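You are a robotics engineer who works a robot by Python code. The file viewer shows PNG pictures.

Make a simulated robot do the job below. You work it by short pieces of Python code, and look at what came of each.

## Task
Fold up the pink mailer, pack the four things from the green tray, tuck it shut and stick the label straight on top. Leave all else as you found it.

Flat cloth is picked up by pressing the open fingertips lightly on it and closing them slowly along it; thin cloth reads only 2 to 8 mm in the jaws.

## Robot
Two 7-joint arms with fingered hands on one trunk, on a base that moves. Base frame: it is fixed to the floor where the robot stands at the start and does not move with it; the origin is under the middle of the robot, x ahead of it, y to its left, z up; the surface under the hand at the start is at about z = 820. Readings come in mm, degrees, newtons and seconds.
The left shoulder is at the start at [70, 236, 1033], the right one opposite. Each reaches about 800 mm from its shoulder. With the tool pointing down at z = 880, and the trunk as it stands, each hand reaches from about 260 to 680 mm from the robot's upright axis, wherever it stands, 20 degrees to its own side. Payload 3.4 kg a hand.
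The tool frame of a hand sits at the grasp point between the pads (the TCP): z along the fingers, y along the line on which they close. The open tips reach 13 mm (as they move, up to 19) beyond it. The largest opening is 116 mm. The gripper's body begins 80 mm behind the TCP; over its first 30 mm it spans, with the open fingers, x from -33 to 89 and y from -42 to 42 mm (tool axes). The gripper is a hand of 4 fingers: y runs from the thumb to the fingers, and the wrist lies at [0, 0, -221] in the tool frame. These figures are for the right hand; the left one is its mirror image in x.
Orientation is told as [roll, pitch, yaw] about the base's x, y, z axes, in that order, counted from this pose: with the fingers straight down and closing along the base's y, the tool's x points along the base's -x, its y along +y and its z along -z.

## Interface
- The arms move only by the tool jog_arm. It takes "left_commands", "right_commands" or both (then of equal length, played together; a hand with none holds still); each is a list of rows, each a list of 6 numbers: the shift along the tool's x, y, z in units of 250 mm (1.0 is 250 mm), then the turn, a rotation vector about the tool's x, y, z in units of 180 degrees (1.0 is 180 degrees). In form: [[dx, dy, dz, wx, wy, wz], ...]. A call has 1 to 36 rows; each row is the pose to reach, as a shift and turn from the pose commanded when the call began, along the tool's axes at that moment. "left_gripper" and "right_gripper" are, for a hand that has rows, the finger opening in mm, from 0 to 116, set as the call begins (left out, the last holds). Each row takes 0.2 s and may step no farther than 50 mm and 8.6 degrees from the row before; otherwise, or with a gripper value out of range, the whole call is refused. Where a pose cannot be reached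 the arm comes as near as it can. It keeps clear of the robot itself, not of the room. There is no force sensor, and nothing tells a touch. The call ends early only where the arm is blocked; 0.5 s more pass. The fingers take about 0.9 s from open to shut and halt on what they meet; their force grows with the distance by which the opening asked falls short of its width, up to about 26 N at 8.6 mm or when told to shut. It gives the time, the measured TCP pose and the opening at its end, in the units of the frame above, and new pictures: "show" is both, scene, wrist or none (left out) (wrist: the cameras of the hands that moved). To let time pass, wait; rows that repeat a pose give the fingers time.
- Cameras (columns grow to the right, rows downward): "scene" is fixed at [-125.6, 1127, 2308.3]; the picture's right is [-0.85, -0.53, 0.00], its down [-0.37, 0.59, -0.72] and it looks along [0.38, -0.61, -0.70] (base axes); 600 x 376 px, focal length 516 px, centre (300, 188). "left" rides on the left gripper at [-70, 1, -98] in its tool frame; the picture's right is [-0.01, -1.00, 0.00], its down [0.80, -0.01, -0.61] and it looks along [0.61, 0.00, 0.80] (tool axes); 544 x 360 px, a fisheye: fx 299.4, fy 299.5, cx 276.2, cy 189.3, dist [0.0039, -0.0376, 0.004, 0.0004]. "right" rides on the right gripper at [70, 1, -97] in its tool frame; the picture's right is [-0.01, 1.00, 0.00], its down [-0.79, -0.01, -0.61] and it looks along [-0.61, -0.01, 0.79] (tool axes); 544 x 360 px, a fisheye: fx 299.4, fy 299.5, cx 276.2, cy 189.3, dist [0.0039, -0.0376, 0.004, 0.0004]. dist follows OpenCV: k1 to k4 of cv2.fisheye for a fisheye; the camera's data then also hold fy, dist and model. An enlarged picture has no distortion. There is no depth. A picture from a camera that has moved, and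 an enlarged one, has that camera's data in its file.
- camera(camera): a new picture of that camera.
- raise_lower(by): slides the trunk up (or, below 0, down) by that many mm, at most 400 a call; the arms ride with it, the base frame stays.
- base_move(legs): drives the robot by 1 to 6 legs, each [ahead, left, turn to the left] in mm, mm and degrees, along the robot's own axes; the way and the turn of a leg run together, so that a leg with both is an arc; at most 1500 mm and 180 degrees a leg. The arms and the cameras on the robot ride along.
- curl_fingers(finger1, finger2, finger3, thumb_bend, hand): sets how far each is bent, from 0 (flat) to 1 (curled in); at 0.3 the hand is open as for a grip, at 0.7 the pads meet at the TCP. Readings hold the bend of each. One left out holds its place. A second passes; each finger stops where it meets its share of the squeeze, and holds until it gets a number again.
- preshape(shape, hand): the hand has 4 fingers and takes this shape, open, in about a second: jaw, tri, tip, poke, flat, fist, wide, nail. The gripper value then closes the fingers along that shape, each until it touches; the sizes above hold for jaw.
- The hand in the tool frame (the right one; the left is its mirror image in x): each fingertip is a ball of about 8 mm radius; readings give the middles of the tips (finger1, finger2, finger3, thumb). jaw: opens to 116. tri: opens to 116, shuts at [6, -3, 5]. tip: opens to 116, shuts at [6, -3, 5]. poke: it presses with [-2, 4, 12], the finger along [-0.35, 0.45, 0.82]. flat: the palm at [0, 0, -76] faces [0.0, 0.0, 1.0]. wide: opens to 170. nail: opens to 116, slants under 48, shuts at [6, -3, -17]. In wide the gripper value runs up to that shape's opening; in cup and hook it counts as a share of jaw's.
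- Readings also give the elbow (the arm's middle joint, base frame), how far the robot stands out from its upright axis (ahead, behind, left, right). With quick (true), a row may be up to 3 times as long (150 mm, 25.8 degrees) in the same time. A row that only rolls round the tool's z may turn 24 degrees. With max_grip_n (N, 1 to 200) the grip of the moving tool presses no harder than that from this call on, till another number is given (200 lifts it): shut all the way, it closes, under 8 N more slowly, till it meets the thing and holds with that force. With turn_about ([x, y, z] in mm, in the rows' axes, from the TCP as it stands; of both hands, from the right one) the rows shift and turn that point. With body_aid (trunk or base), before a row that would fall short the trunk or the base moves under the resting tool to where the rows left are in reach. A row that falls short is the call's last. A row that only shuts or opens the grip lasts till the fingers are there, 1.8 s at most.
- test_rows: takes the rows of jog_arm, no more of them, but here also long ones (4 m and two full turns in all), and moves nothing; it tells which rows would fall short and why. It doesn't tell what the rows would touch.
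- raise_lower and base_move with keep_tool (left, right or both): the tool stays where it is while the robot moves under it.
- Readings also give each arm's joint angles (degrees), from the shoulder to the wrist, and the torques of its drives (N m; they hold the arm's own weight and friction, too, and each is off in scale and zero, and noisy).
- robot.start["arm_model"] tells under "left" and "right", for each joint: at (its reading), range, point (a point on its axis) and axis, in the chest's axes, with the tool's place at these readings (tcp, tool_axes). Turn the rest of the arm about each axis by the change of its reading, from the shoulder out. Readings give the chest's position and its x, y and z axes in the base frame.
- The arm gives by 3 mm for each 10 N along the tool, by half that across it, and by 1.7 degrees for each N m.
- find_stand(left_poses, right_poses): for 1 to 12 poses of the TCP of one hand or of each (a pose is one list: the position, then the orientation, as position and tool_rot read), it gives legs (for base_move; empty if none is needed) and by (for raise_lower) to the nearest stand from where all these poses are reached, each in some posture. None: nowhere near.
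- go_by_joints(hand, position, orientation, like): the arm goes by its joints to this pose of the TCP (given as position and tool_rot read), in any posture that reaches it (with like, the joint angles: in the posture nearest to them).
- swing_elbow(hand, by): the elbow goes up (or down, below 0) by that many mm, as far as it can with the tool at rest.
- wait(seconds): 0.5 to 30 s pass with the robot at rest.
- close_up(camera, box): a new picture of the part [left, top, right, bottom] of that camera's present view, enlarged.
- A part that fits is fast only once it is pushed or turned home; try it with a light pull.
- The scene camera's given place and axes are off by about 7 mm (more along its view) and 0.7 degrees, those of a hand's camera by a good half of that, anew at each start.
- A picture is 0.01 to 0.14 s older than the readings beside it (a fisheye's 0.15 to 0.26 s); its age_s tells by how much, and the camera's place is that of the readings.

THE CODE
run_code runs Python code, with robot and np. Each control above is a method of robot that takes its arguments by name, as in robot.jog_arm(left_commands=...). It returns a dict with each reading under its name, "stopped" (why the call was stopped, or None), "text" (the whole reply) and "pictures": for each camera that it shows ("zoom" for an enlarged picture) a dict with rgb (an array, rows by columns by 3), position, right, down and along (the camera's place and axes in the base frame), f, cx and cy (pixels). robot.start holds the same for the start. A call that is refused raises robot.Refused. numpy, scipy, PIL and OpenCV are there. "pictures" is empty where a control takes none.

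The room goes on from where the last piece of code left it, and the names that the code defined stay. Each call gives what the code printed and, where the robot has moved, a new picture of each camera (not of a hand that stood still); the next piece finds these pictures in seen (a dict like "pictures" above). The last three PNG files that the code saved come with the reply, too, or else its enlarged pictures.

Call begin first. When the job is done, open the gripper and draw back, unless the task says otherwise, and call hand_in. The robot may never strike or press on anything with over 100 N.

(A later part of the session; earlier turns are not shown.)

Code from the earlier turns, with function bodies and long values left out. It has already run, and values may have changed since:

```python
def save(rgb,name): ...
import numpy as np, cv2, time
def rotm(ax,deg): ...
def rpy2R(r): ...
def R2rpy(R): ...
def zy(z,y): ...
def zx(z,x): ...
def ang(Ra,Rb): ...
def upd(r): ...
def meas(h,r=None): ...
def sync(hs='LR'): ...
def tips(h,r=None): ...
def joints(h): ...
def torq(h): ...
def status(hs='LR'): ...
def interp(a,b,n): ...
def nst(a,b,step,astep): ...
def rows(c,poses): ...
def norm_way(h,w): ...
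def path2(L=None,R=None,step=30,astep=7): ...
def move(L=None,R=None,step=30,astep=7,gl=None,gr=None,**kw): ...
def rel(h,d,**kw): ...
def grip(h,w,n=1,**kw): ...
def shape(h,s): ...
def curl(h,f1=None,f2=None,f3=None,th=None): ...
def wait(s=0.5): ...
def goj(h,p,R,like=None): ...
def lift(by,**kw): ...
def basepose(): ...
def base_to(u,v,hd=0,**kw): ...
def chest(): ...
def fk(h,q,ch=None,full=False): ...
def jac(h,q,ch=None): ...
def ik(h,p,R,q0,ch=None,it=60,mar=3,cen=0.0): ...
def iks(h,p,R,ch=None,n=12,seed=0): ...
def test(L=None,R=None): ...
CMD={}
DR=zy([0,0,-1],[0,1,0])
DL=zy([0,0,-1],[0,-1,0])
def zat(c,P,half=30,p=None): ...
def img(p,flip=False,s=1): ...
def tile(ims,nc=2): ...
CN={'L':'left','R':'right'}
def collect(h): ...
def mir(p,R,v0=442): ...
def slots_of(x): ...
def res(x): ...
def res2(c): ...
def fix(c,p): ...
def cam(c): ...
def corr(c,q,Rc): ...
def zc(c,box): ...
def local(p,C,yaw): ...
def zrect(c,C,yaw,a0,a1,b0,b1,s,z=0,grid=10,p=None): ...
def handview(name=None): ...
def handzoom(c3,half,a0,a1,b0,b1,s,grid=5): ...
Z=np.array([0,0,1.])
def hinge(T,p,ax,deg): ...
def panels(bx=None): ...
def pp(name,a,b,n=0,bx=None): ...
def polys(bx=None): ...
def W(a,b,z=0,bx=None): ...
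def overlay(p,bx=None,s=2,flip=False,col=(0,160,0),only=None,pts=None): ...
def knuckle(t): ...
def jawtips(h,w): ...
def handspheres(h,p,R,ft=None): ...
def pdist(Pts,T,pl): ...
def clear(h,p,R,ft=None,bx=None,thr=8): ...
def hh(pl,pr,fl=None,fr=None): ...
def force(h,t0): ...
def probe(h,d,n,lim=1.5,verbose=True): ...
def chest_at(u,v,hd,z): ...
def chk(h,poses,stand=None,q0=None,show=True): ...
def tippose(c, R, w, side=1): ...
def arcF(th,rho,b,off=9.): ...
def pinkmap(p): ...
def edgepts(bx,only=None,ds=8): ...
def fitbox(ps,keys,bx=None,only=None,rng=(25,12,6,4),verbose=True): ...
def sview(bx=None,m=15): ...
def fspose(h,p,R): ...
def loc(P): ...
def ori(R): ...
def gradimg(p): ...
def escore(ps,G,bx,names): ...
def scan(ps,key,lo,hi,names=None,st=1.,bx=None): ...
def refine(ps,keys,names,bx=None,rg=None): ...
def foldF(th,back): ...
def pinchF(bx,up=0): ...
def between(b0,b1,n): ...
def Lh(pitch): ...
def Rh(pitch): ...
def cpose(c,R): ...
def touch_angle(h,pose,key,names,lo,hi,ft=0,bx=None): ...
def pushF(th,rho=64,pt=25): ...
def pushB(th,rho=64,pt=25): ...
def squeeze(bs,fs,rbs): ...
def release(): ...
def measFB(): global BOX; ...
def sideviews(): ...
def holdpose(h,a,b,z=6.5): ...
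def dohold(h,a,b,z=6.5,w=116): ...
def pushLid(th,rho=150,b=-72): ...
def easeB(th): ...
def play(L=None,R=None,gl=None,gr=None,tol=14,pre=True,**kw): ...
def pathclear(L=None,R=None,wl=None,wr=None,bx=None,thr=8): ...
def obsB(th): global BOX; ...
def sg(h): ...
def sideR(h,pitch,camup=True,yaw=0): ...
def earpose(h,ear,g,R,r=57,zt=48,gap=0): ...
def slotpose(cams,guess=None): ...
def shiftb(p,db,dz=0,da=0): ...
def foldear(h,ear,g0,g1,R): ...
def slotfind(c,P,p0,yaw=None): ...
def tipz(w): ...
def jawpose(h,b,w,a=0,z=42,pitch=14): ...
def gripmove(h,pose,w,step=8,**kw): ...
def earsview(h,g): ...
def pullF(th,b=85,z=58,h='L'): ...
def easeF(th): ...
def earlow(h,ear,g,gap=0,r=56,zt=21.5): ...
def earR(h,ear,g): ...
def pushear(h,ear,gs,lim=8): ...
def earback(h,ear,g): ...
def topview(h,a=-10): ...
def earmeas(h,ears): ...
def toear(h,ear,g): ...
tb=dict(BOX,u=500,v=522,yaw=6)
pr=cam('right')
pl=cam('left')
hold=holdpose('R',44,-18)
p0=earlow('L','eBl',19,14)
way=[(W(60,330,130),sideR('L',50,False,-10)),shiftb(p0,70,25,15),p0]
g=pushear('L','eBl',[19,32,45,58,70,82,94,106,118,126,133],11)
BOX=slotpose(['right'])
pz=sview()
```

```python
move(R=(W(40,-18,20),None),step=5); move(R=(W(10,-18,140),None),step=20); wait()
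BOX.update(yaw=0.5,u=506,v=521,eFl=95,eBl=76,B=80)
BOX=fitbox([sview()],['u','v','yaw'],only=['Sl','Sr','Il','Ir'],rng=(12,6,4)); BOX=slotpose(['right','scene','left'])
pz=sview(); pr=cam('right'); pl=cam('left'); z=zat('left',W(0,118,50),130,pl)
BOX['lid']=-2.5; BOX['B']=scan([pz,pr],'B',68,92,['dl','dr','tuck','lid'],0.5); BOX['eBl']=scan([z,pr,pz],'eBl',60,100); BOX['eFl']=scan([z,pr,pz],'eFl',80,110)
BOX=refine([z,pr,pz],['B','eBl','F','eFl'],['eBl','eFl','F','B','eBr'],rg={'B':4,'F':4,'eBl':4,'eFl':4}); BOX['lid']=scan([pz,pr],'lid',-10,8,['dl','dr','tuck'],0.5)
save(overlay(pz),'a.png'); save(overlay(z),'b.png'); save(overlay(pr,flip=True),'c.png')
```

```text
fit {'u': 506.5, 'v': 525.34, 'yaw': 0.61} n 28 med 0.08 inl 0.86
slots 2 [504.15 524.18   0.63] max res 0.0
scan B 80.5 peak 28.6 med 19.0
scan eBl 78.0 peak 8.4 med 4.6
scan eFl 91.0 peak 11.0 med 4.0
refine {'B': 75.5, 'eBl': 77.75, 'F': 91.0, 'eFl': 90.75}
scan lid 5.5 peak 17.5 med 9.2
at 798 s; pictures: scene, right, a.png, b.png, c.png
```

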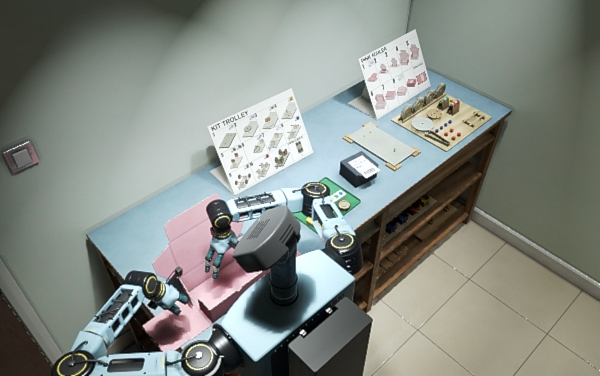

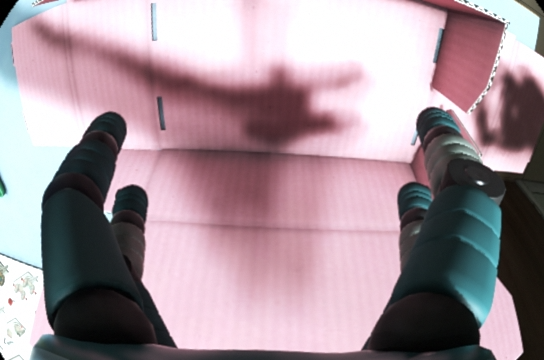

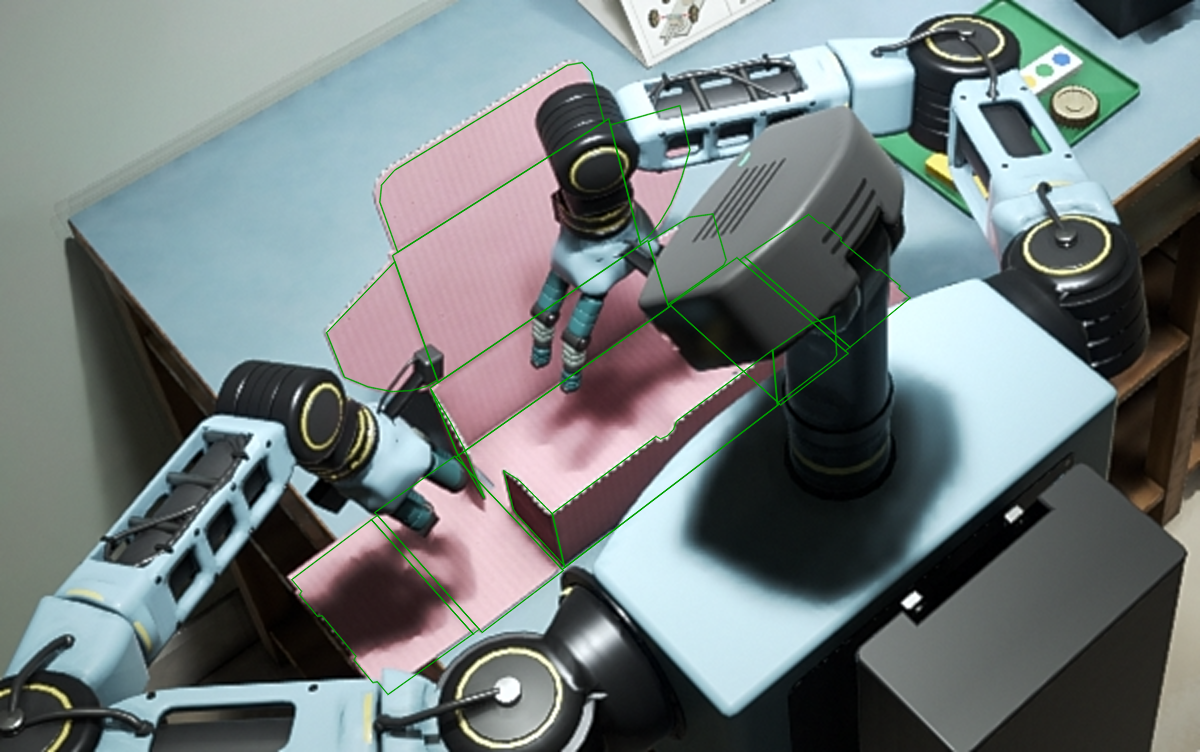

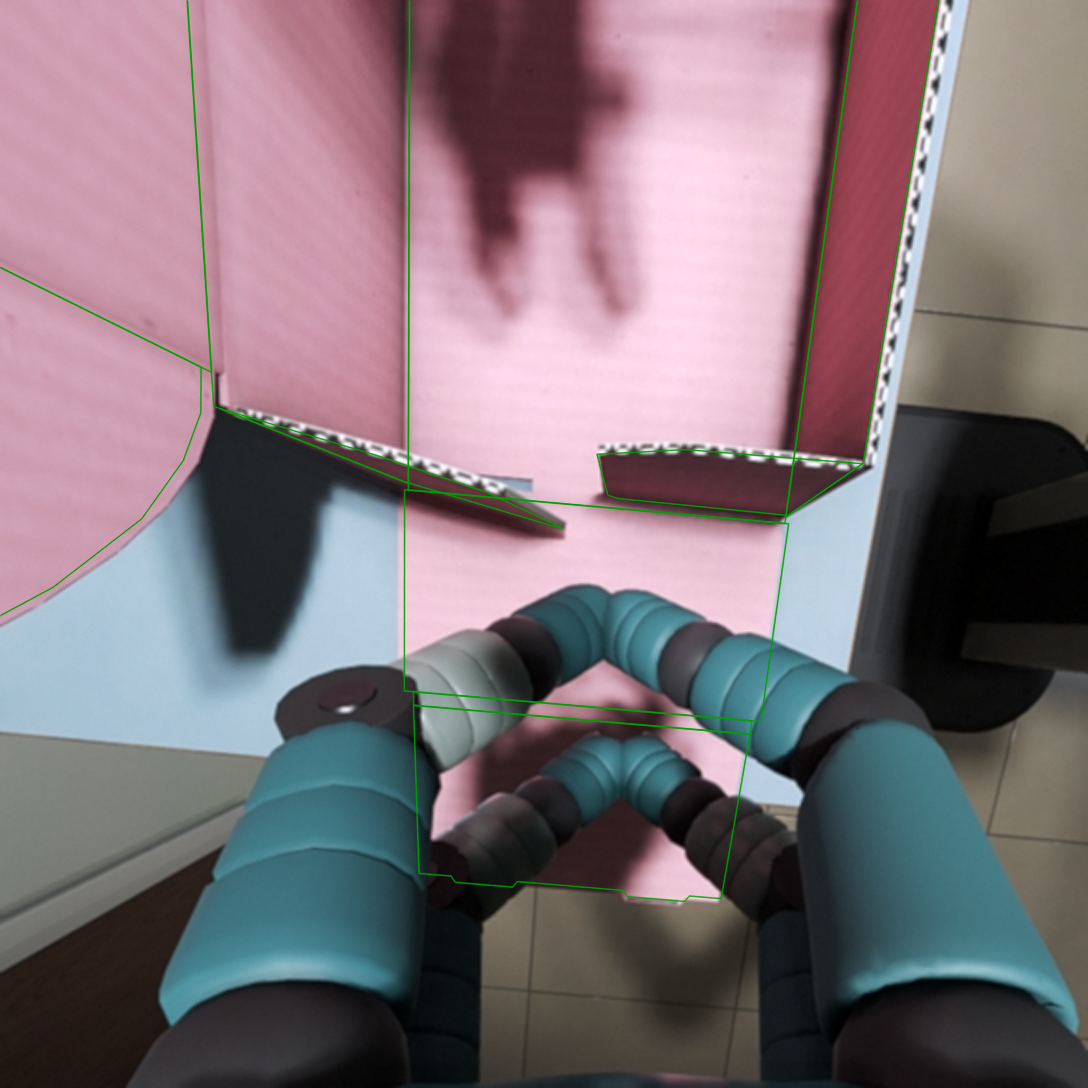

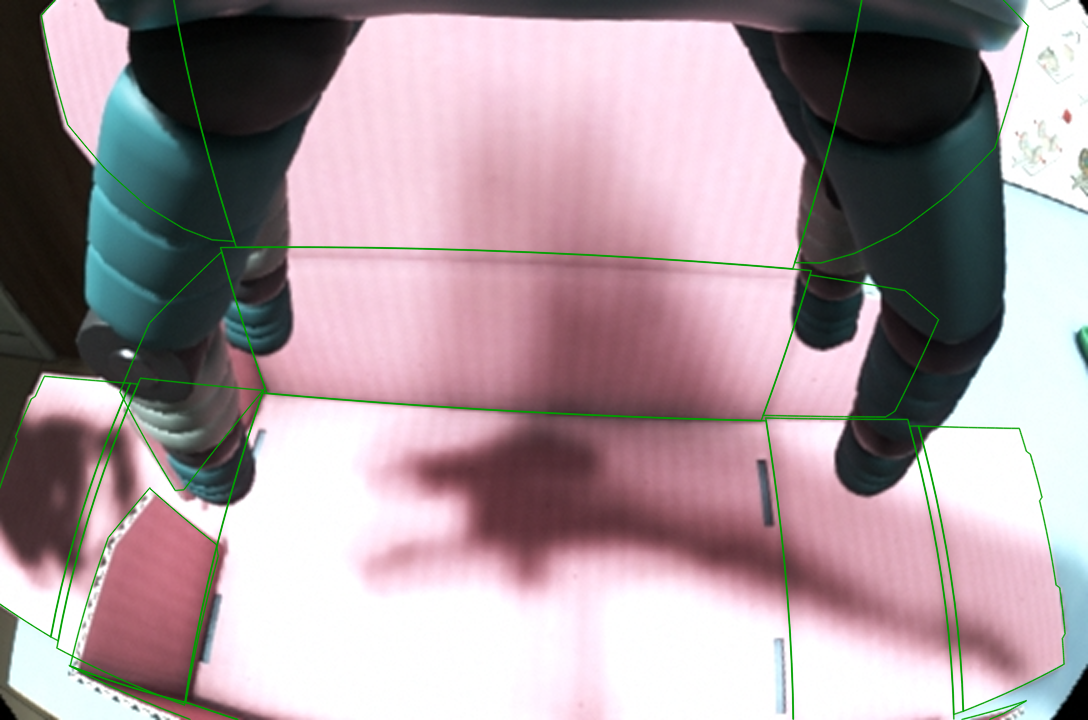

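```python
BOX.update(B=79,lid=-1,F=90.5)
def flapbox(n,th,c): return dict(BOX,**{'S'+n:th,'M'+n:c/2,'I'+n:c/2})
def scoop(h,th,c,r=58,off=9.5,pitch=38,a=0):
    n='l' if h=='L' else 'r'; R=sideR(h,pitch,False); P=pp('I'+n,a,sg(h)*(208.5+r),-off,flapbox(n,th,c))
    side=1 if R[2,1]<0 else -1
    return tippose(P,R,40,side)
def curlof(th): return 0.8*min(th,38)
hold=holdpose('R',-5,-50)
for th,c in[(0,0),(20,16),(45,30),(70,30),(90,33),(90,45)]:
    p=scoop('L',th,c); print(th,c,loc(p[0]).round(),clear('L',*p,40,flapbox('l',th,c),6),hh(p,hold,40,116)[0])
move(L=(W(0,330,130),sideR('L',45,False)),gl=40,step=25)
tR0=dohold('R',-5,-50,5.5)
p=scoop('L',0,0,off=20); way=[shiftb(p,55,40),shiftb(p,55),p]; pathclear(L=way,wl=40); chk('L',way+[scoop('L',90,45)])
move(L=way,step=15); wait(); print(loc(tips('L')).round()); save(overlay(cam('left')),'a.png')
```

```text
0 0 [  0. 253.  16.] ['Il-dist2 -4', 'table-tip2 -17'] 203
20 16 [  0. 242.  83.] ['Il-tip3 0'] 205
45 30 [ -0. 192. 143.] ['Il-tip3 0'] 168
70 30 [ -0. 135. 168.] ['Il-tip3 1'] 106
90 33 [  0.  82. 168.] ['Il-tip3 1'] 56
90 45 [  0.  71. 161.] ['Il-tip2 1'] 48
hold clear ['base-tip0 1', 'Sr-tip3 2', 'table-tip0 2']
hold force [  0.7   2.2 -23.1]
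pathclear n 13 {'L:table-tip': (-27.0, 8), 'L:Il-dist': (6.0, 12)} hands (200, 'tip1', 'tip1', 12)
L [501. 832. 866.] e 0 0 q [ 28.  65. -46.  89. 122. -67. -91.] mar 42 d 451 wrist/chest [ 432.  413. -196.] elb [ 214. 1069. 1091.]
L [501. 832. 826.] e 0 0 q [ 15.  53. -28.  83. 108. -74. -92.] mar 41 d 470 wrist/chest [ 432.  413. -236.] elb [ 205. 1039. 1037.]
L [501. 777. 826.] e 0 0 q [ 14.  47. -27.  89. 101. -72. -84.] mar 43 d 452 wrist/chest [ 432.  358. -236.] elb [ 208. 1021. 1017.]
L [503. 595. 981.] e 0 0 q [ 40.  38. -46. 109.  89. -67. -40.] mar 35 d 381 wrist/chest [435. 176. -81.] elb [ 298.  982. 1039.]
[[-20. 233.  25.]
 [ 18. 234.  25.]
 [ 19. 268. -17.]
 [-18. 268. -19.]]
at 811 s; pictures: scene, right, left, a.png
```

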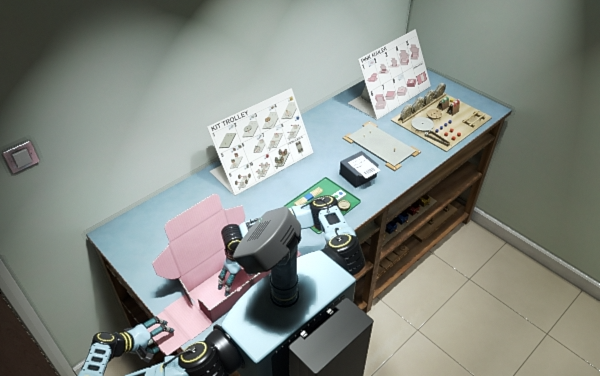

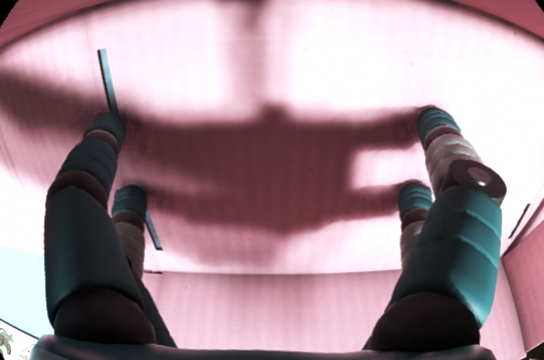

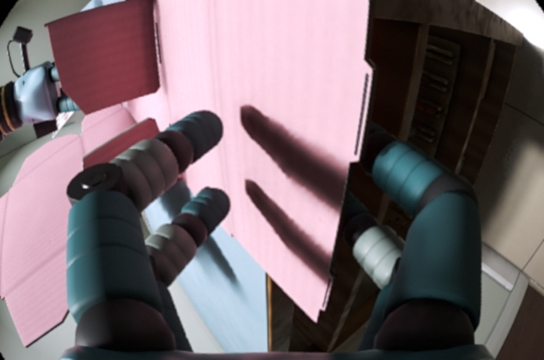

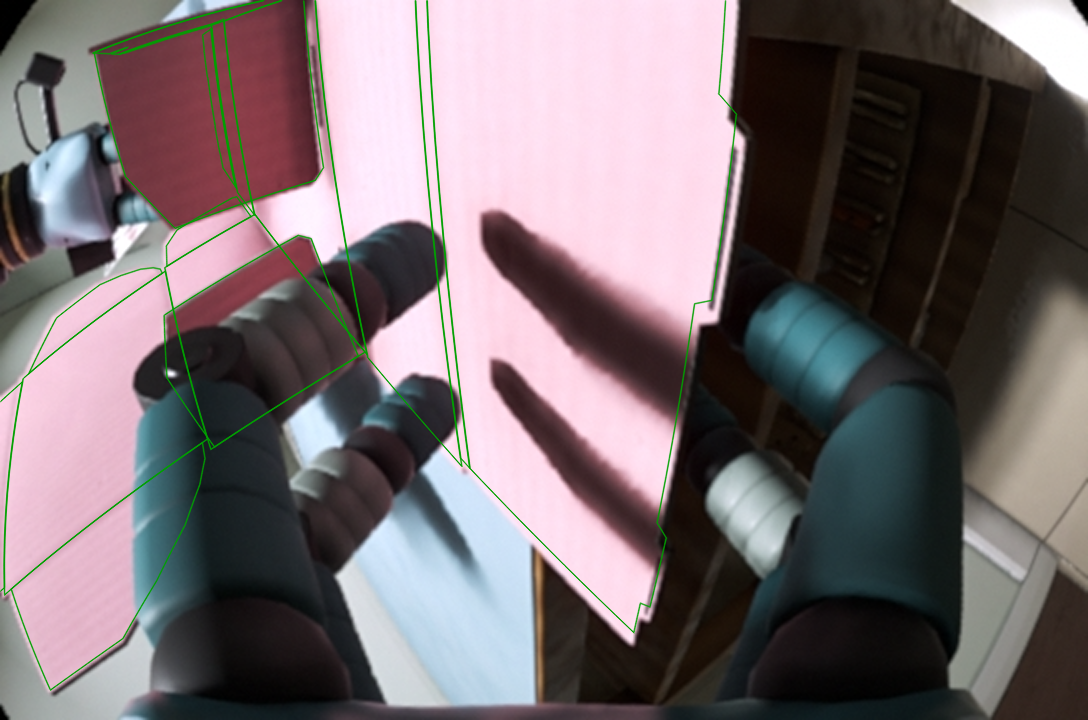

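```python
tL=torq('L'); ims=[]
def sideobs(h,th,c):
    n='l' if h=='L' else 'r'; pz=sview(flapbox(n,th,c)); p=cam(CN[h]); bx=flapbox(n,th,c)
    bx=refine([pz,p],['S'+n,'I'+n],['S'+n,'I'+n],bx,rg={'S'+n:12,'I'+n:20})
    return bx,pz,p
move(L=[scoop('L',t,curlof(t),r=56) for t in np.arange(0,46,5)],step=10); print(force('L',tL).round(1))
move(L=[scoop('L',t,curlof(t),r=56) for t in np.arange(50,66,5)],step=8); wait(); print(force('L',tL).round(1))
bx,pz,p=sideobs('L',65,30); save(overlay(pz,bx),'a.png'); save(overlay(p,bx),'b.png')
```

```text
[ 4.5 -9.  -2.8]
[ 4.5 -8.5 -1.2]
refine {'Sl': 63.5, 'Il': 13.75}
at 818 s; pictures: scene, left, a.png, b.png
```

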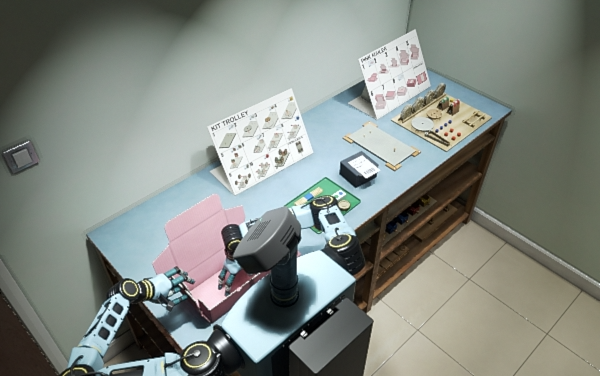

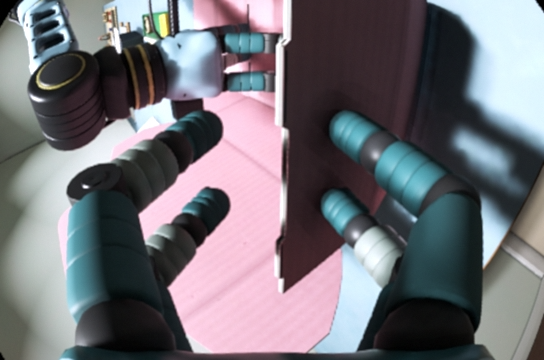

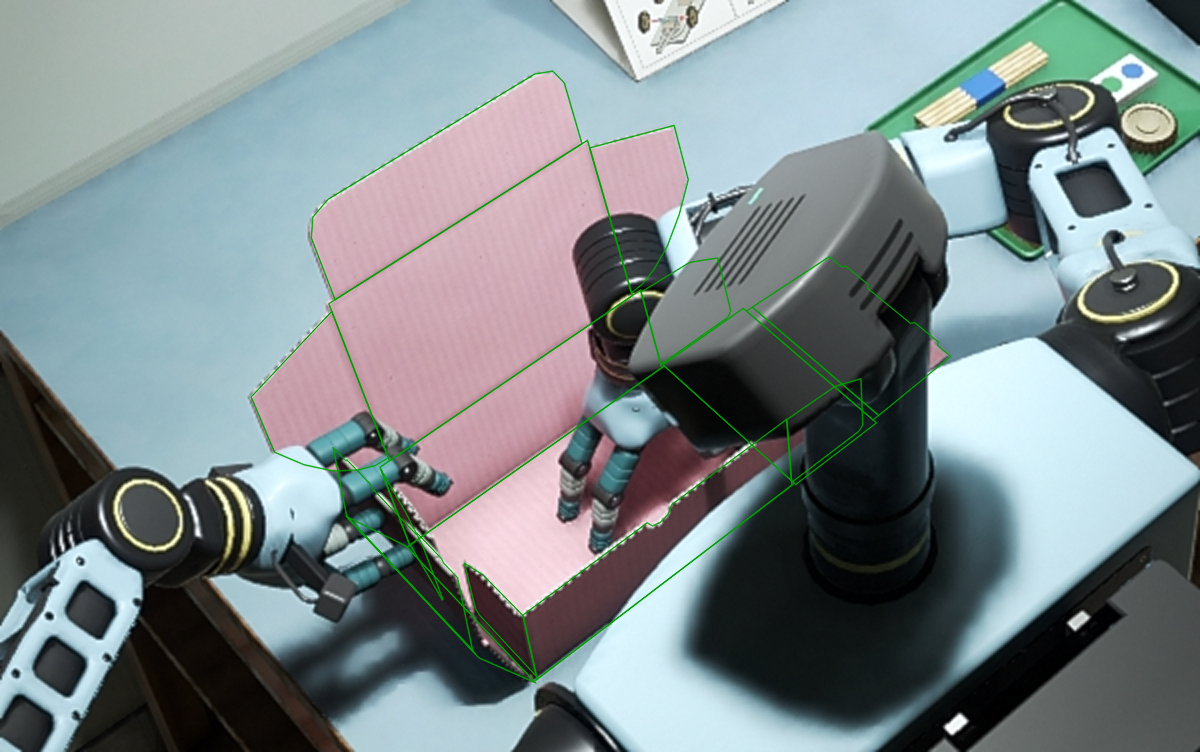

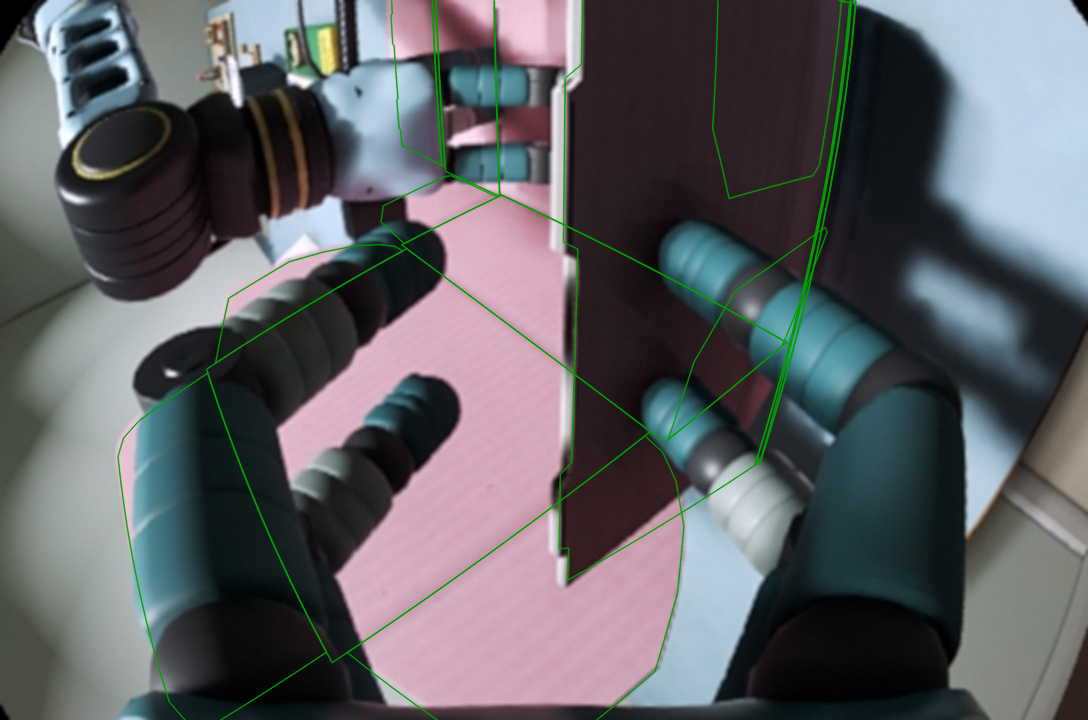

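```python
move(L=[scoop('L',t,30,r=56) for t in np.arange(70,91,5)],step=8); wait(); print(force('L',tL).round(1))
bx,pz,p=sideobs('L',90,30); save(overlay(p,bx),'b.png')
ps=cam('scene'); z=zat('scene',W(0,110,70),38,ps); save(overlay(z,bx),'a.png'); save(overlay(cam('right'),bx,flip=True),'c.png')
```

```text
[  4.7 -10.5  -1.3]
refine {'Sl': 88.5, 'Il': 15.0}
at 821 s; pictures: scene, left, b.png, a.png, c.png
```

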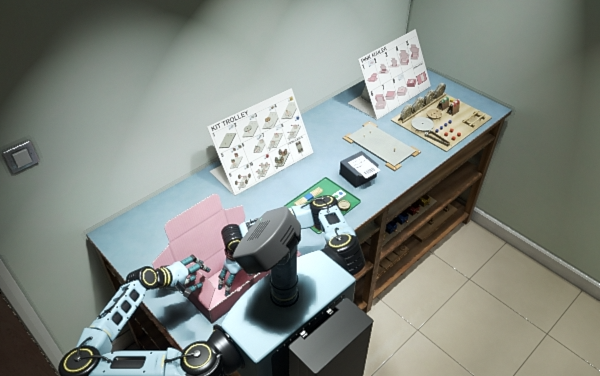

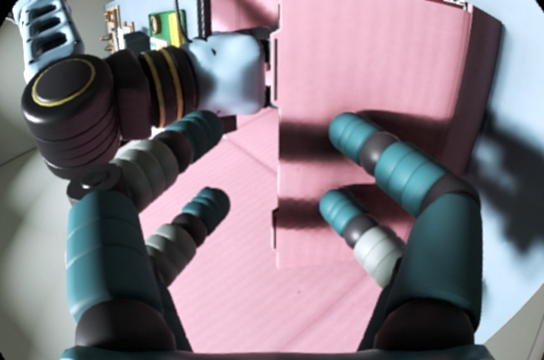

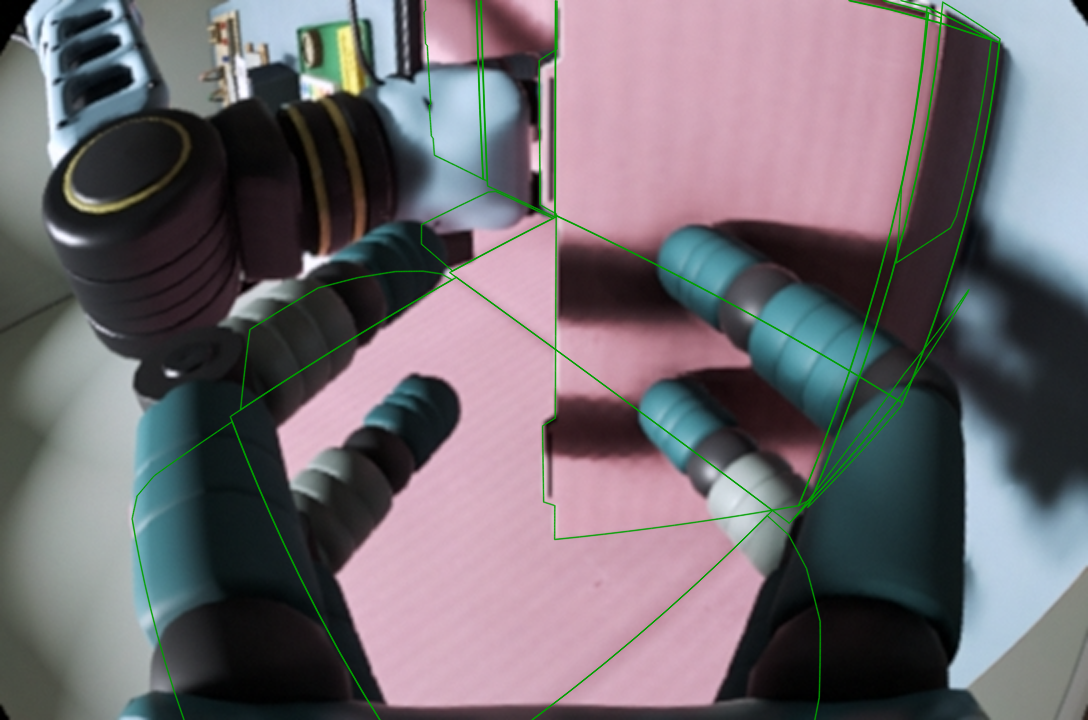

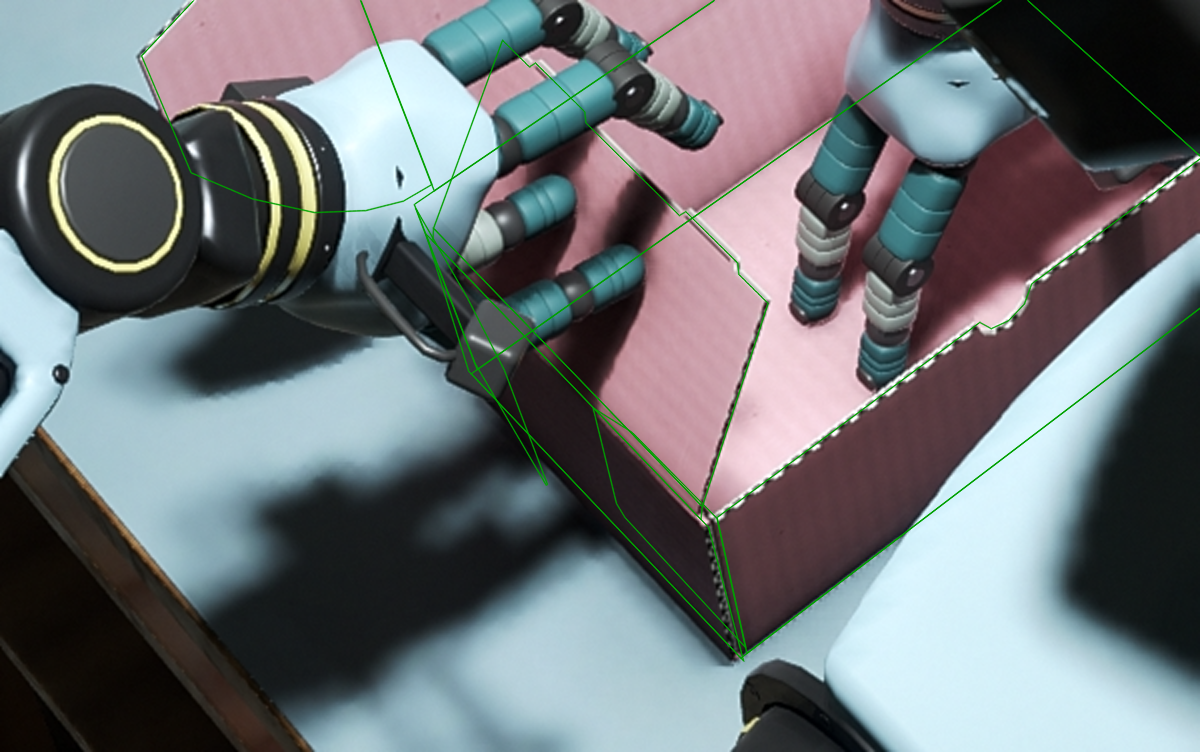

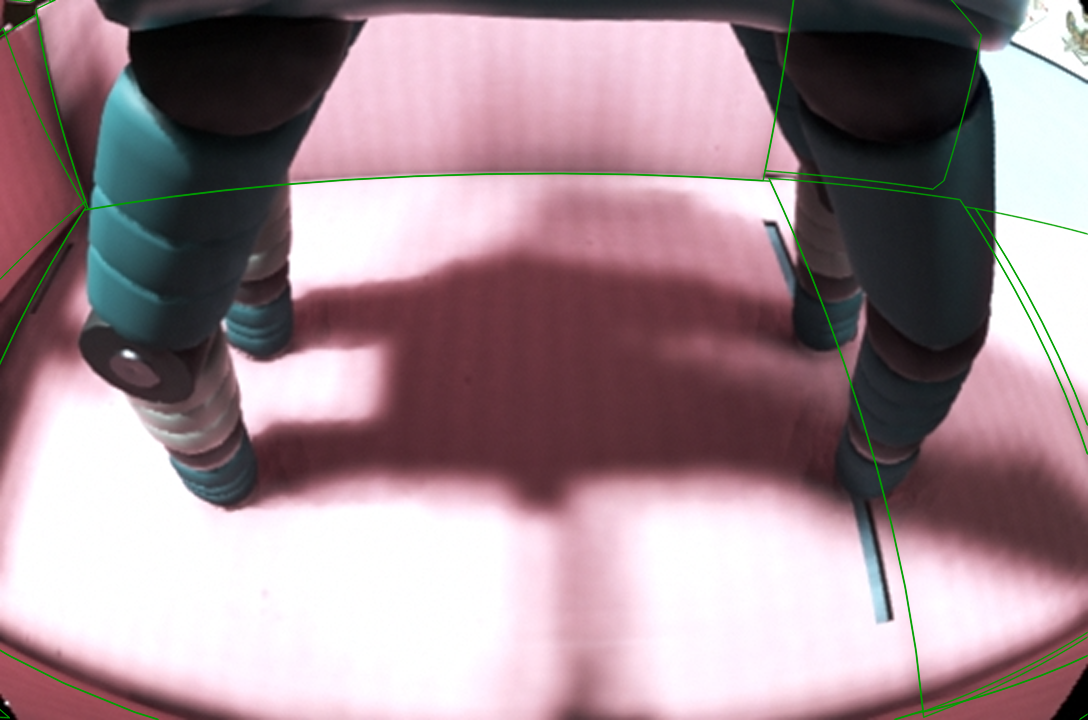

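```python
move(L=[scoop('L',t,c,r=56) for t,c in [(85,22),(78,12),(70,5),(62,0),(54,0),(46,0)]],step=10)
move(L=shiftb(CMD['L'],35,25),step=15); wait(1)
pz=sview(flapbox('l',55,0)); p=cam('left'); BOX.update(Sl=55,Ml=0,Il=0); BOX['Sl']=scan([pz,p],'Sl',35,80,['Sl','Il']); BOX=refine([pz,p],['Sl','Il'],['Sl','Il'],rg={'Sl':5,'Il':12})
pr=cam('right'); BOX['eBl']=scan([pz,pr],'eBl',65,100); BOX['eFl']=scan([pz,pr],'eFl',80,105); BOX['B']=scan([pz,pr],'B',68,92,['dl','dr','tuck','lid'],0.5)
ps=cam('scene'); z=zat('scene',W(0,110,70),42,ps); save(overlay(z),'a.png'); save(overlay(p),'b.png')
```

```text
scan Sl 56.0 peak 27.7 med 19.5
refine {'Sl': 56.31, 'Il': 0.0}
scan eBl 87.0 peak 5.2 med 3.3
scan eFl 90.0 peak 4.8 med 2.2
scan B 79.5 peak 23.4 med 5.4
at 827 s; pictures: scene, left, a.png, b.png
```

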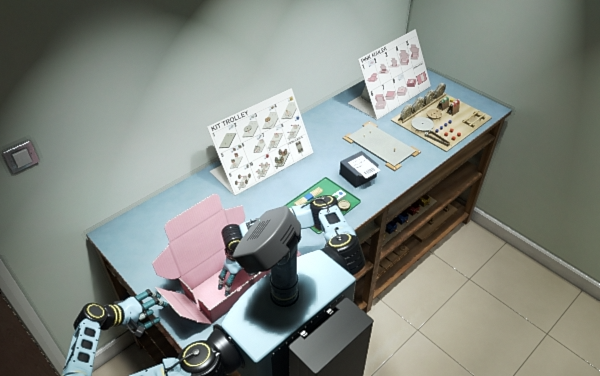

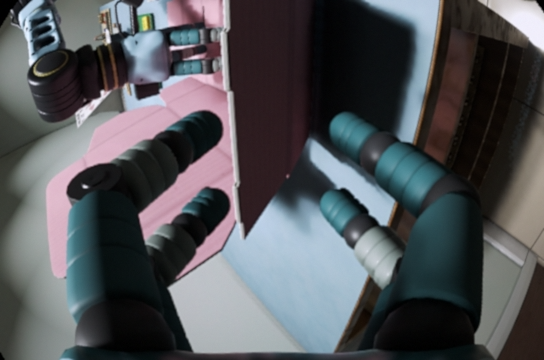

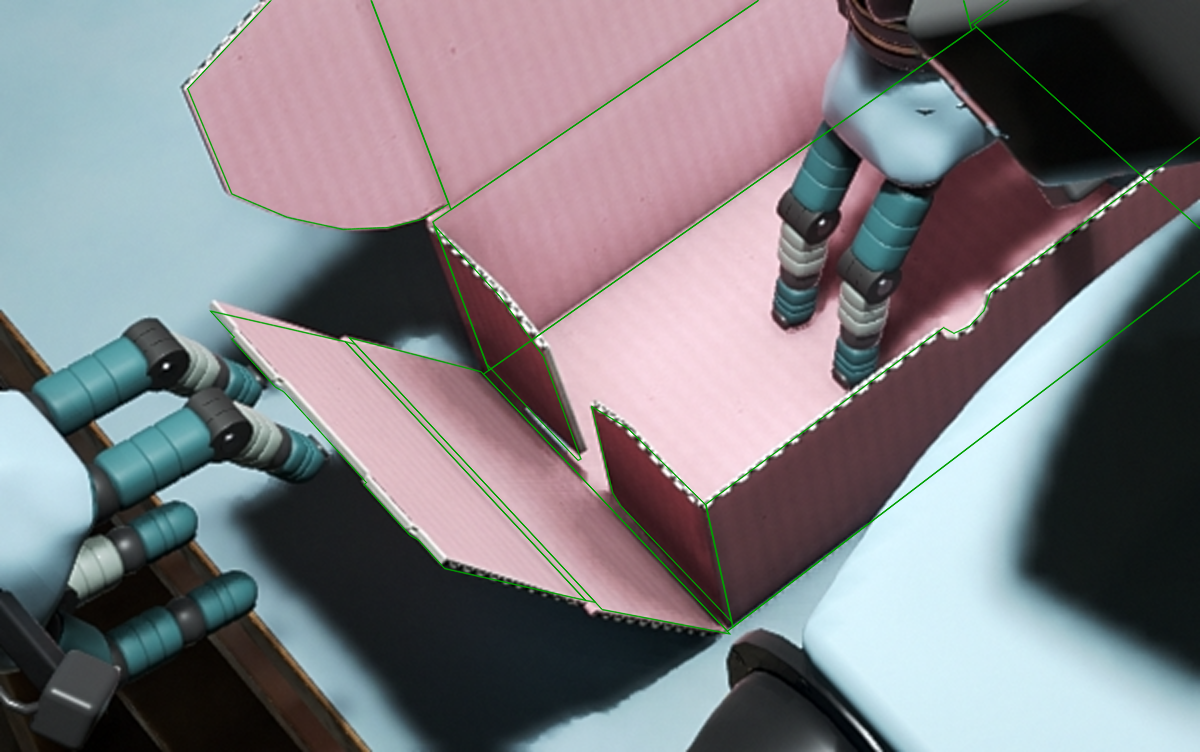

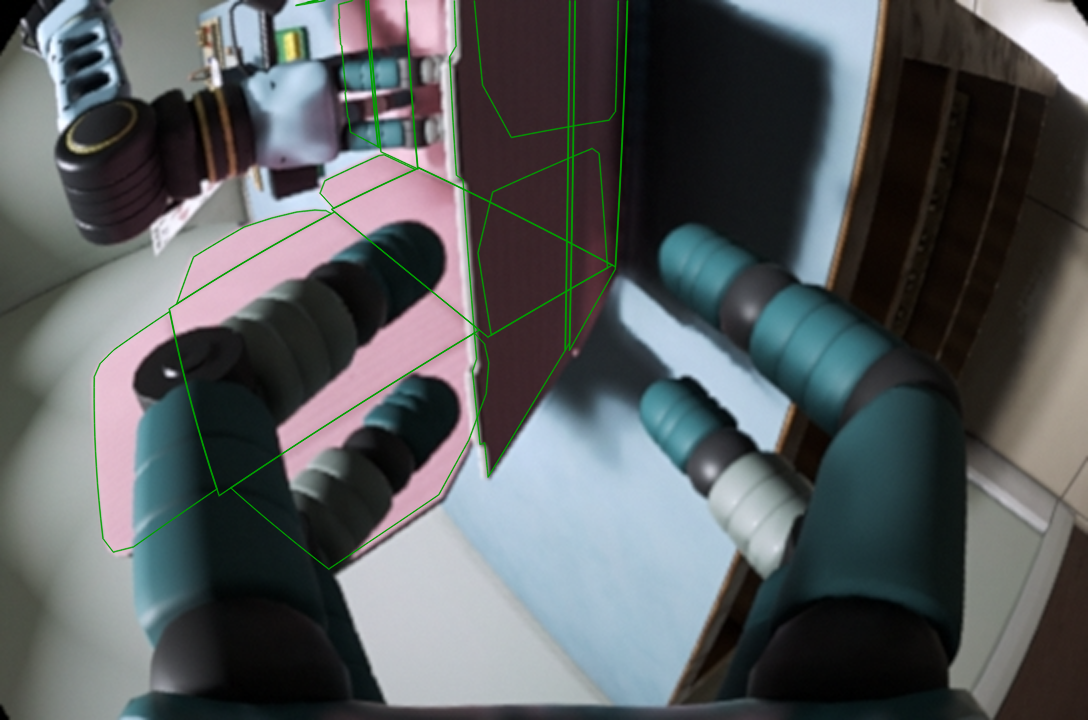

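```python
def rollpose(h,bi,z,pitch,w,a=0):
    # bi: inner tips' distance inward from the side crease
    R=sideR(h,pitch,False); inward=rotm(Z,BOX['yaw'])@np.array([0,-sg(h),0.]); side=1 if R[:,1]@(inward+Z)>0 else -1
    return tippose(W(a,sg(h)*(120.5-bi),z),R,w,side)
def rollarc(h,th,c,w=58,r=56,gap=0):
    n='l' if h=='L' else 'r'; P=loc(pp('I'+n,0,sg(h)*(208.5+r),-10-gap,flapbox(n,th,c)))
    return rollpose(h,120.5-sg(h)*P[1],P[2],float(np.clip(th+c-28,25,75)),w)
def outer_b(h,p,w):
    T=loc(p[0]+jawtips(h,w)@p[1].T); return (120.5-(sg(h)*T[:,1]).max()).round(1),T[(sg(h)*T[:,1]).argmax(),2].round()
hold=holdpose('R',-47,-50)
seq=[(56,0),(62,4),(70,9),(80,16),(90,25),(90,40),(90,55),(90,70)]
for th,c in seq:
    p=rollarc('L',th,c); print(th,c,outer_b('L',p,58),clear('L',*p,58,flapbox('l',th,c),5),hh(p,hold,58,116)[0])
move(R=(W(-5,-50,19),None),step=4); move(R=(W(-47,-50,19),None),step=8); wait(); tR0=torq('R'); move(R=holdpose('R',-47,-50,5.5),step=4); wait(); print(force('R',tR0))
p0=rollarc('L',56,0,gap=12); way=[shiftb(CMD['L'],45,-5),shiftb(p0,25,-15),p0]; pathclear(L=way,wl=58)
move(L=way,gl=58,step=15)
move(L=[rollarc('L',*x) for x in seq],step=6); wait(); status()
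bx,pz,p=sideobs('L',90,70); save(overlay(p,bx),'b.png')
ps=cam('scene'); z=zat('scene',W(0,100,70),38,ps); save(overlay(z,bx),'a.png')
```

```text
56 0 (np.float64(-123.6), np.float64(49.0)) ['Il-tip0 1'] 198
62 4 (np.float64(-118.6), np.float64(67.0)) ['Il-tip0 1'] 187
70 9 (np.float64(-107.7), np.float64(90.0)) ['Il-tip0 1'] 171
80 16 (np.float64(-87.2), np.float64(117.0)) ['Il-tip0 1'] 132
90 25 (np.float64(-55.6), np.float64(124.0)) ['Il-tip0 1'] 93
90 40 (np.float64(-41.1), np.float64(119.0)) ['Il-tip0 1'] 81
90 55 (np.float64(-28.6), np.float64(109.0)) ['Il-tip0 1'] 73
90 70 (np.float64(-18.8), np.float64(97.0)) ['Il-tip0 1'] 68
[ -0.77476942   2.58231582 -21.53597588]
pathclear n 12 {} hands (206, 'tip0', 'dist1', 11)
L p [503.1 629.6 932.1] err [0.1 0.6 0.6] aerr 0.2 z [ 0.   -0.26 -0.97] y [ 0.01 -0.96  0.26] w 58.7 q [  95.   34. -104.  106.   96.  -64.  -20.]
R p [458.2 475.3 834.1] err [0.5 1.6 8.6] aerr 0.3 z [ 0.01  0.   -1.  ] y [-0.01  1.    0.  ] w 116.2 q [ 63.  41. -86. 112.  66. -84. -19.]
refine {'Sl': 85.5, 'Il': 35.0}
at 843 s; pictures: scene, right, left, b.png, a.png
```

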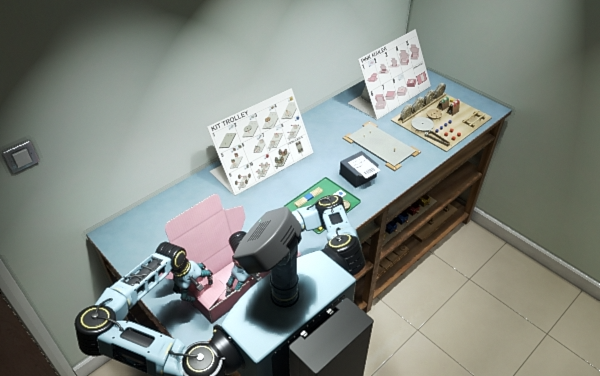

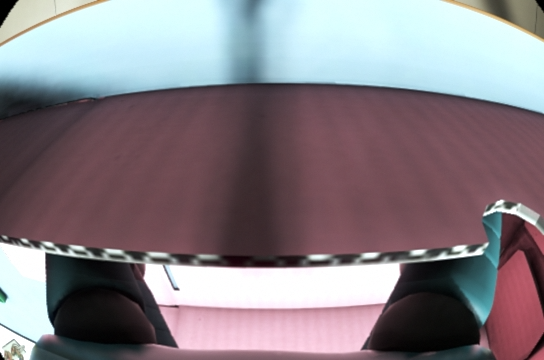

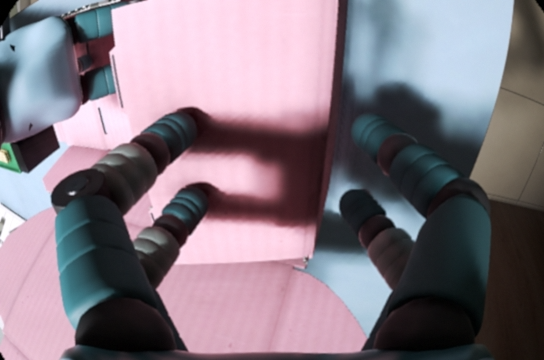

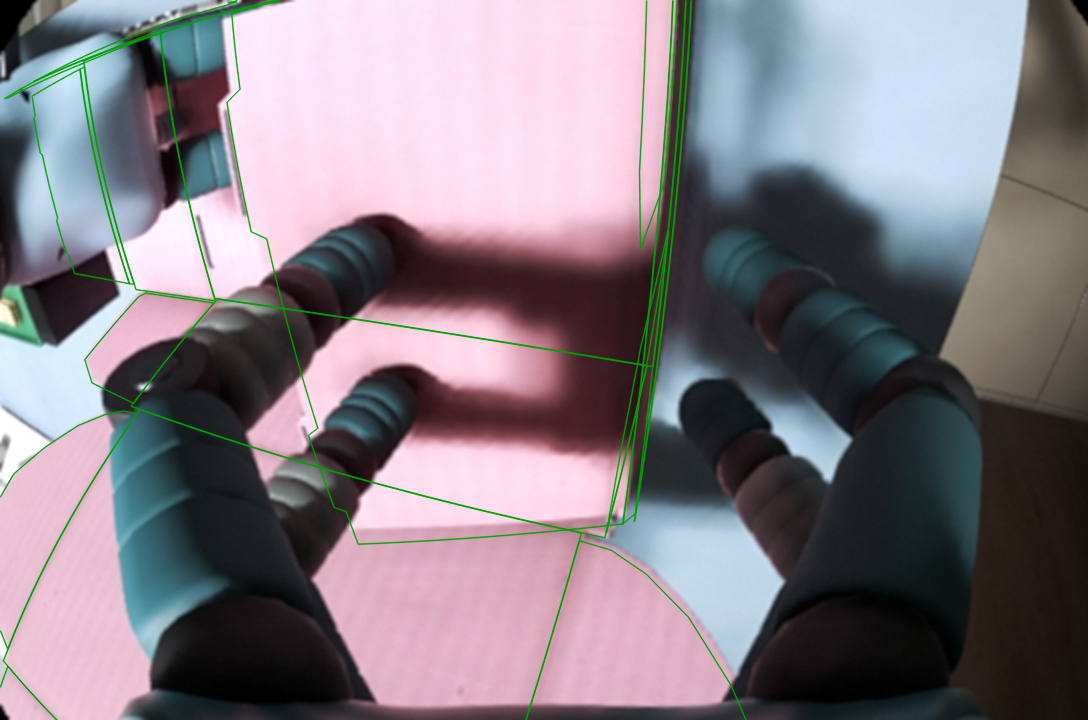

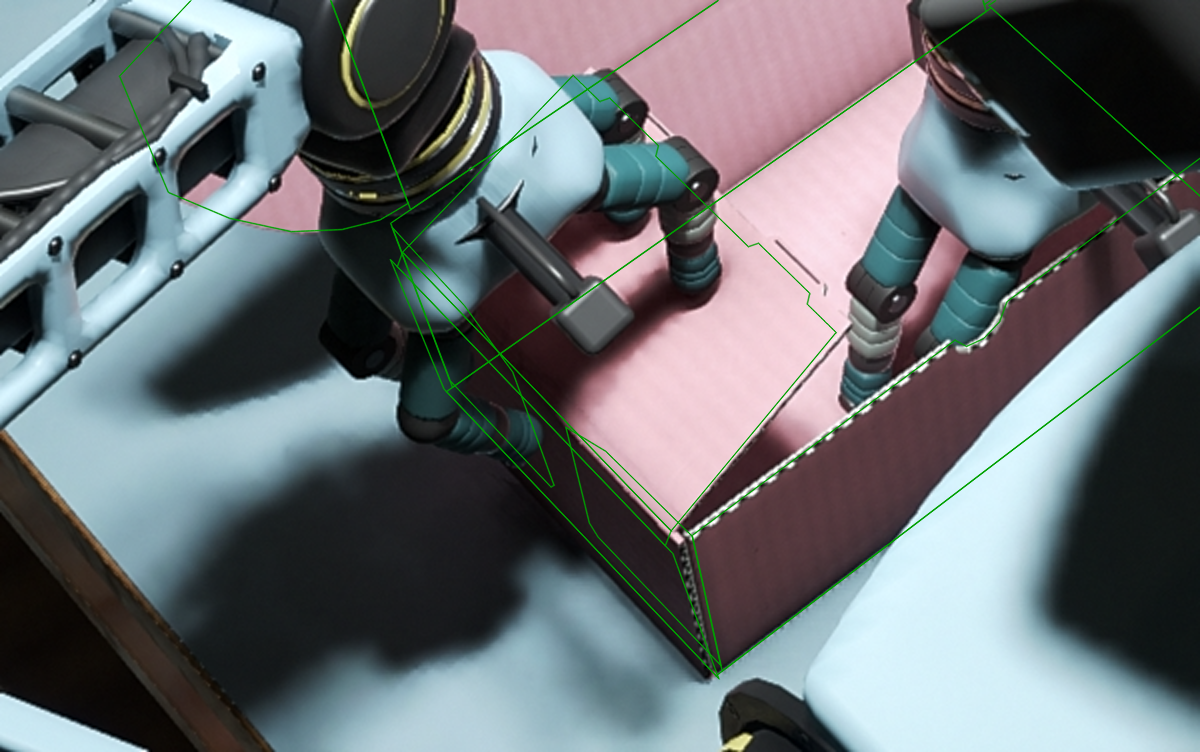

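```python
BOX.update(Sl=90,Ml=45,Il=45); tL=torq('L')
for bi,z in [(60,106),(60.5,96),(60.5,86),(60.5,76)]:
    p=rollpose('L',bi,z,75,58); move(L=p,step=4); print(z,outer_b('L',p,58),force('L',tL).round(1),(meas('L')[0]-CMD['L'][0]).round(1))
wait()
bx=dict(BOX,Ml=54,Il=54); save(overlay(cam('left'),bx),'b.png')
ps=cam('scene'); z=zat('scene',W(0,100,60),30,ps); save(img(z,s=2),'a.png')
```

```text
106 (np.float64(-11.5), np.float64(87.0)) [-0.3 -1.8 -1.9] [ 0.9 -0.   0.1]
96 (np.float64(-11.0), np.float64(77.0)) [ 0.1 -3.  -3. ] [1.4 0.5 0.2]
86 (np.float64(-11.0), np.float64(67.0)) [ 0.2 -0.5 -4.6] [1.2 1.  0.3]
76 (np.float64(-11.0), np.float64(57.0)) [ 0.2 -3.7 -5.5] [0.6 1.2 1.2]
at 848 s; pictures: scene, left, b.png, a.png
```

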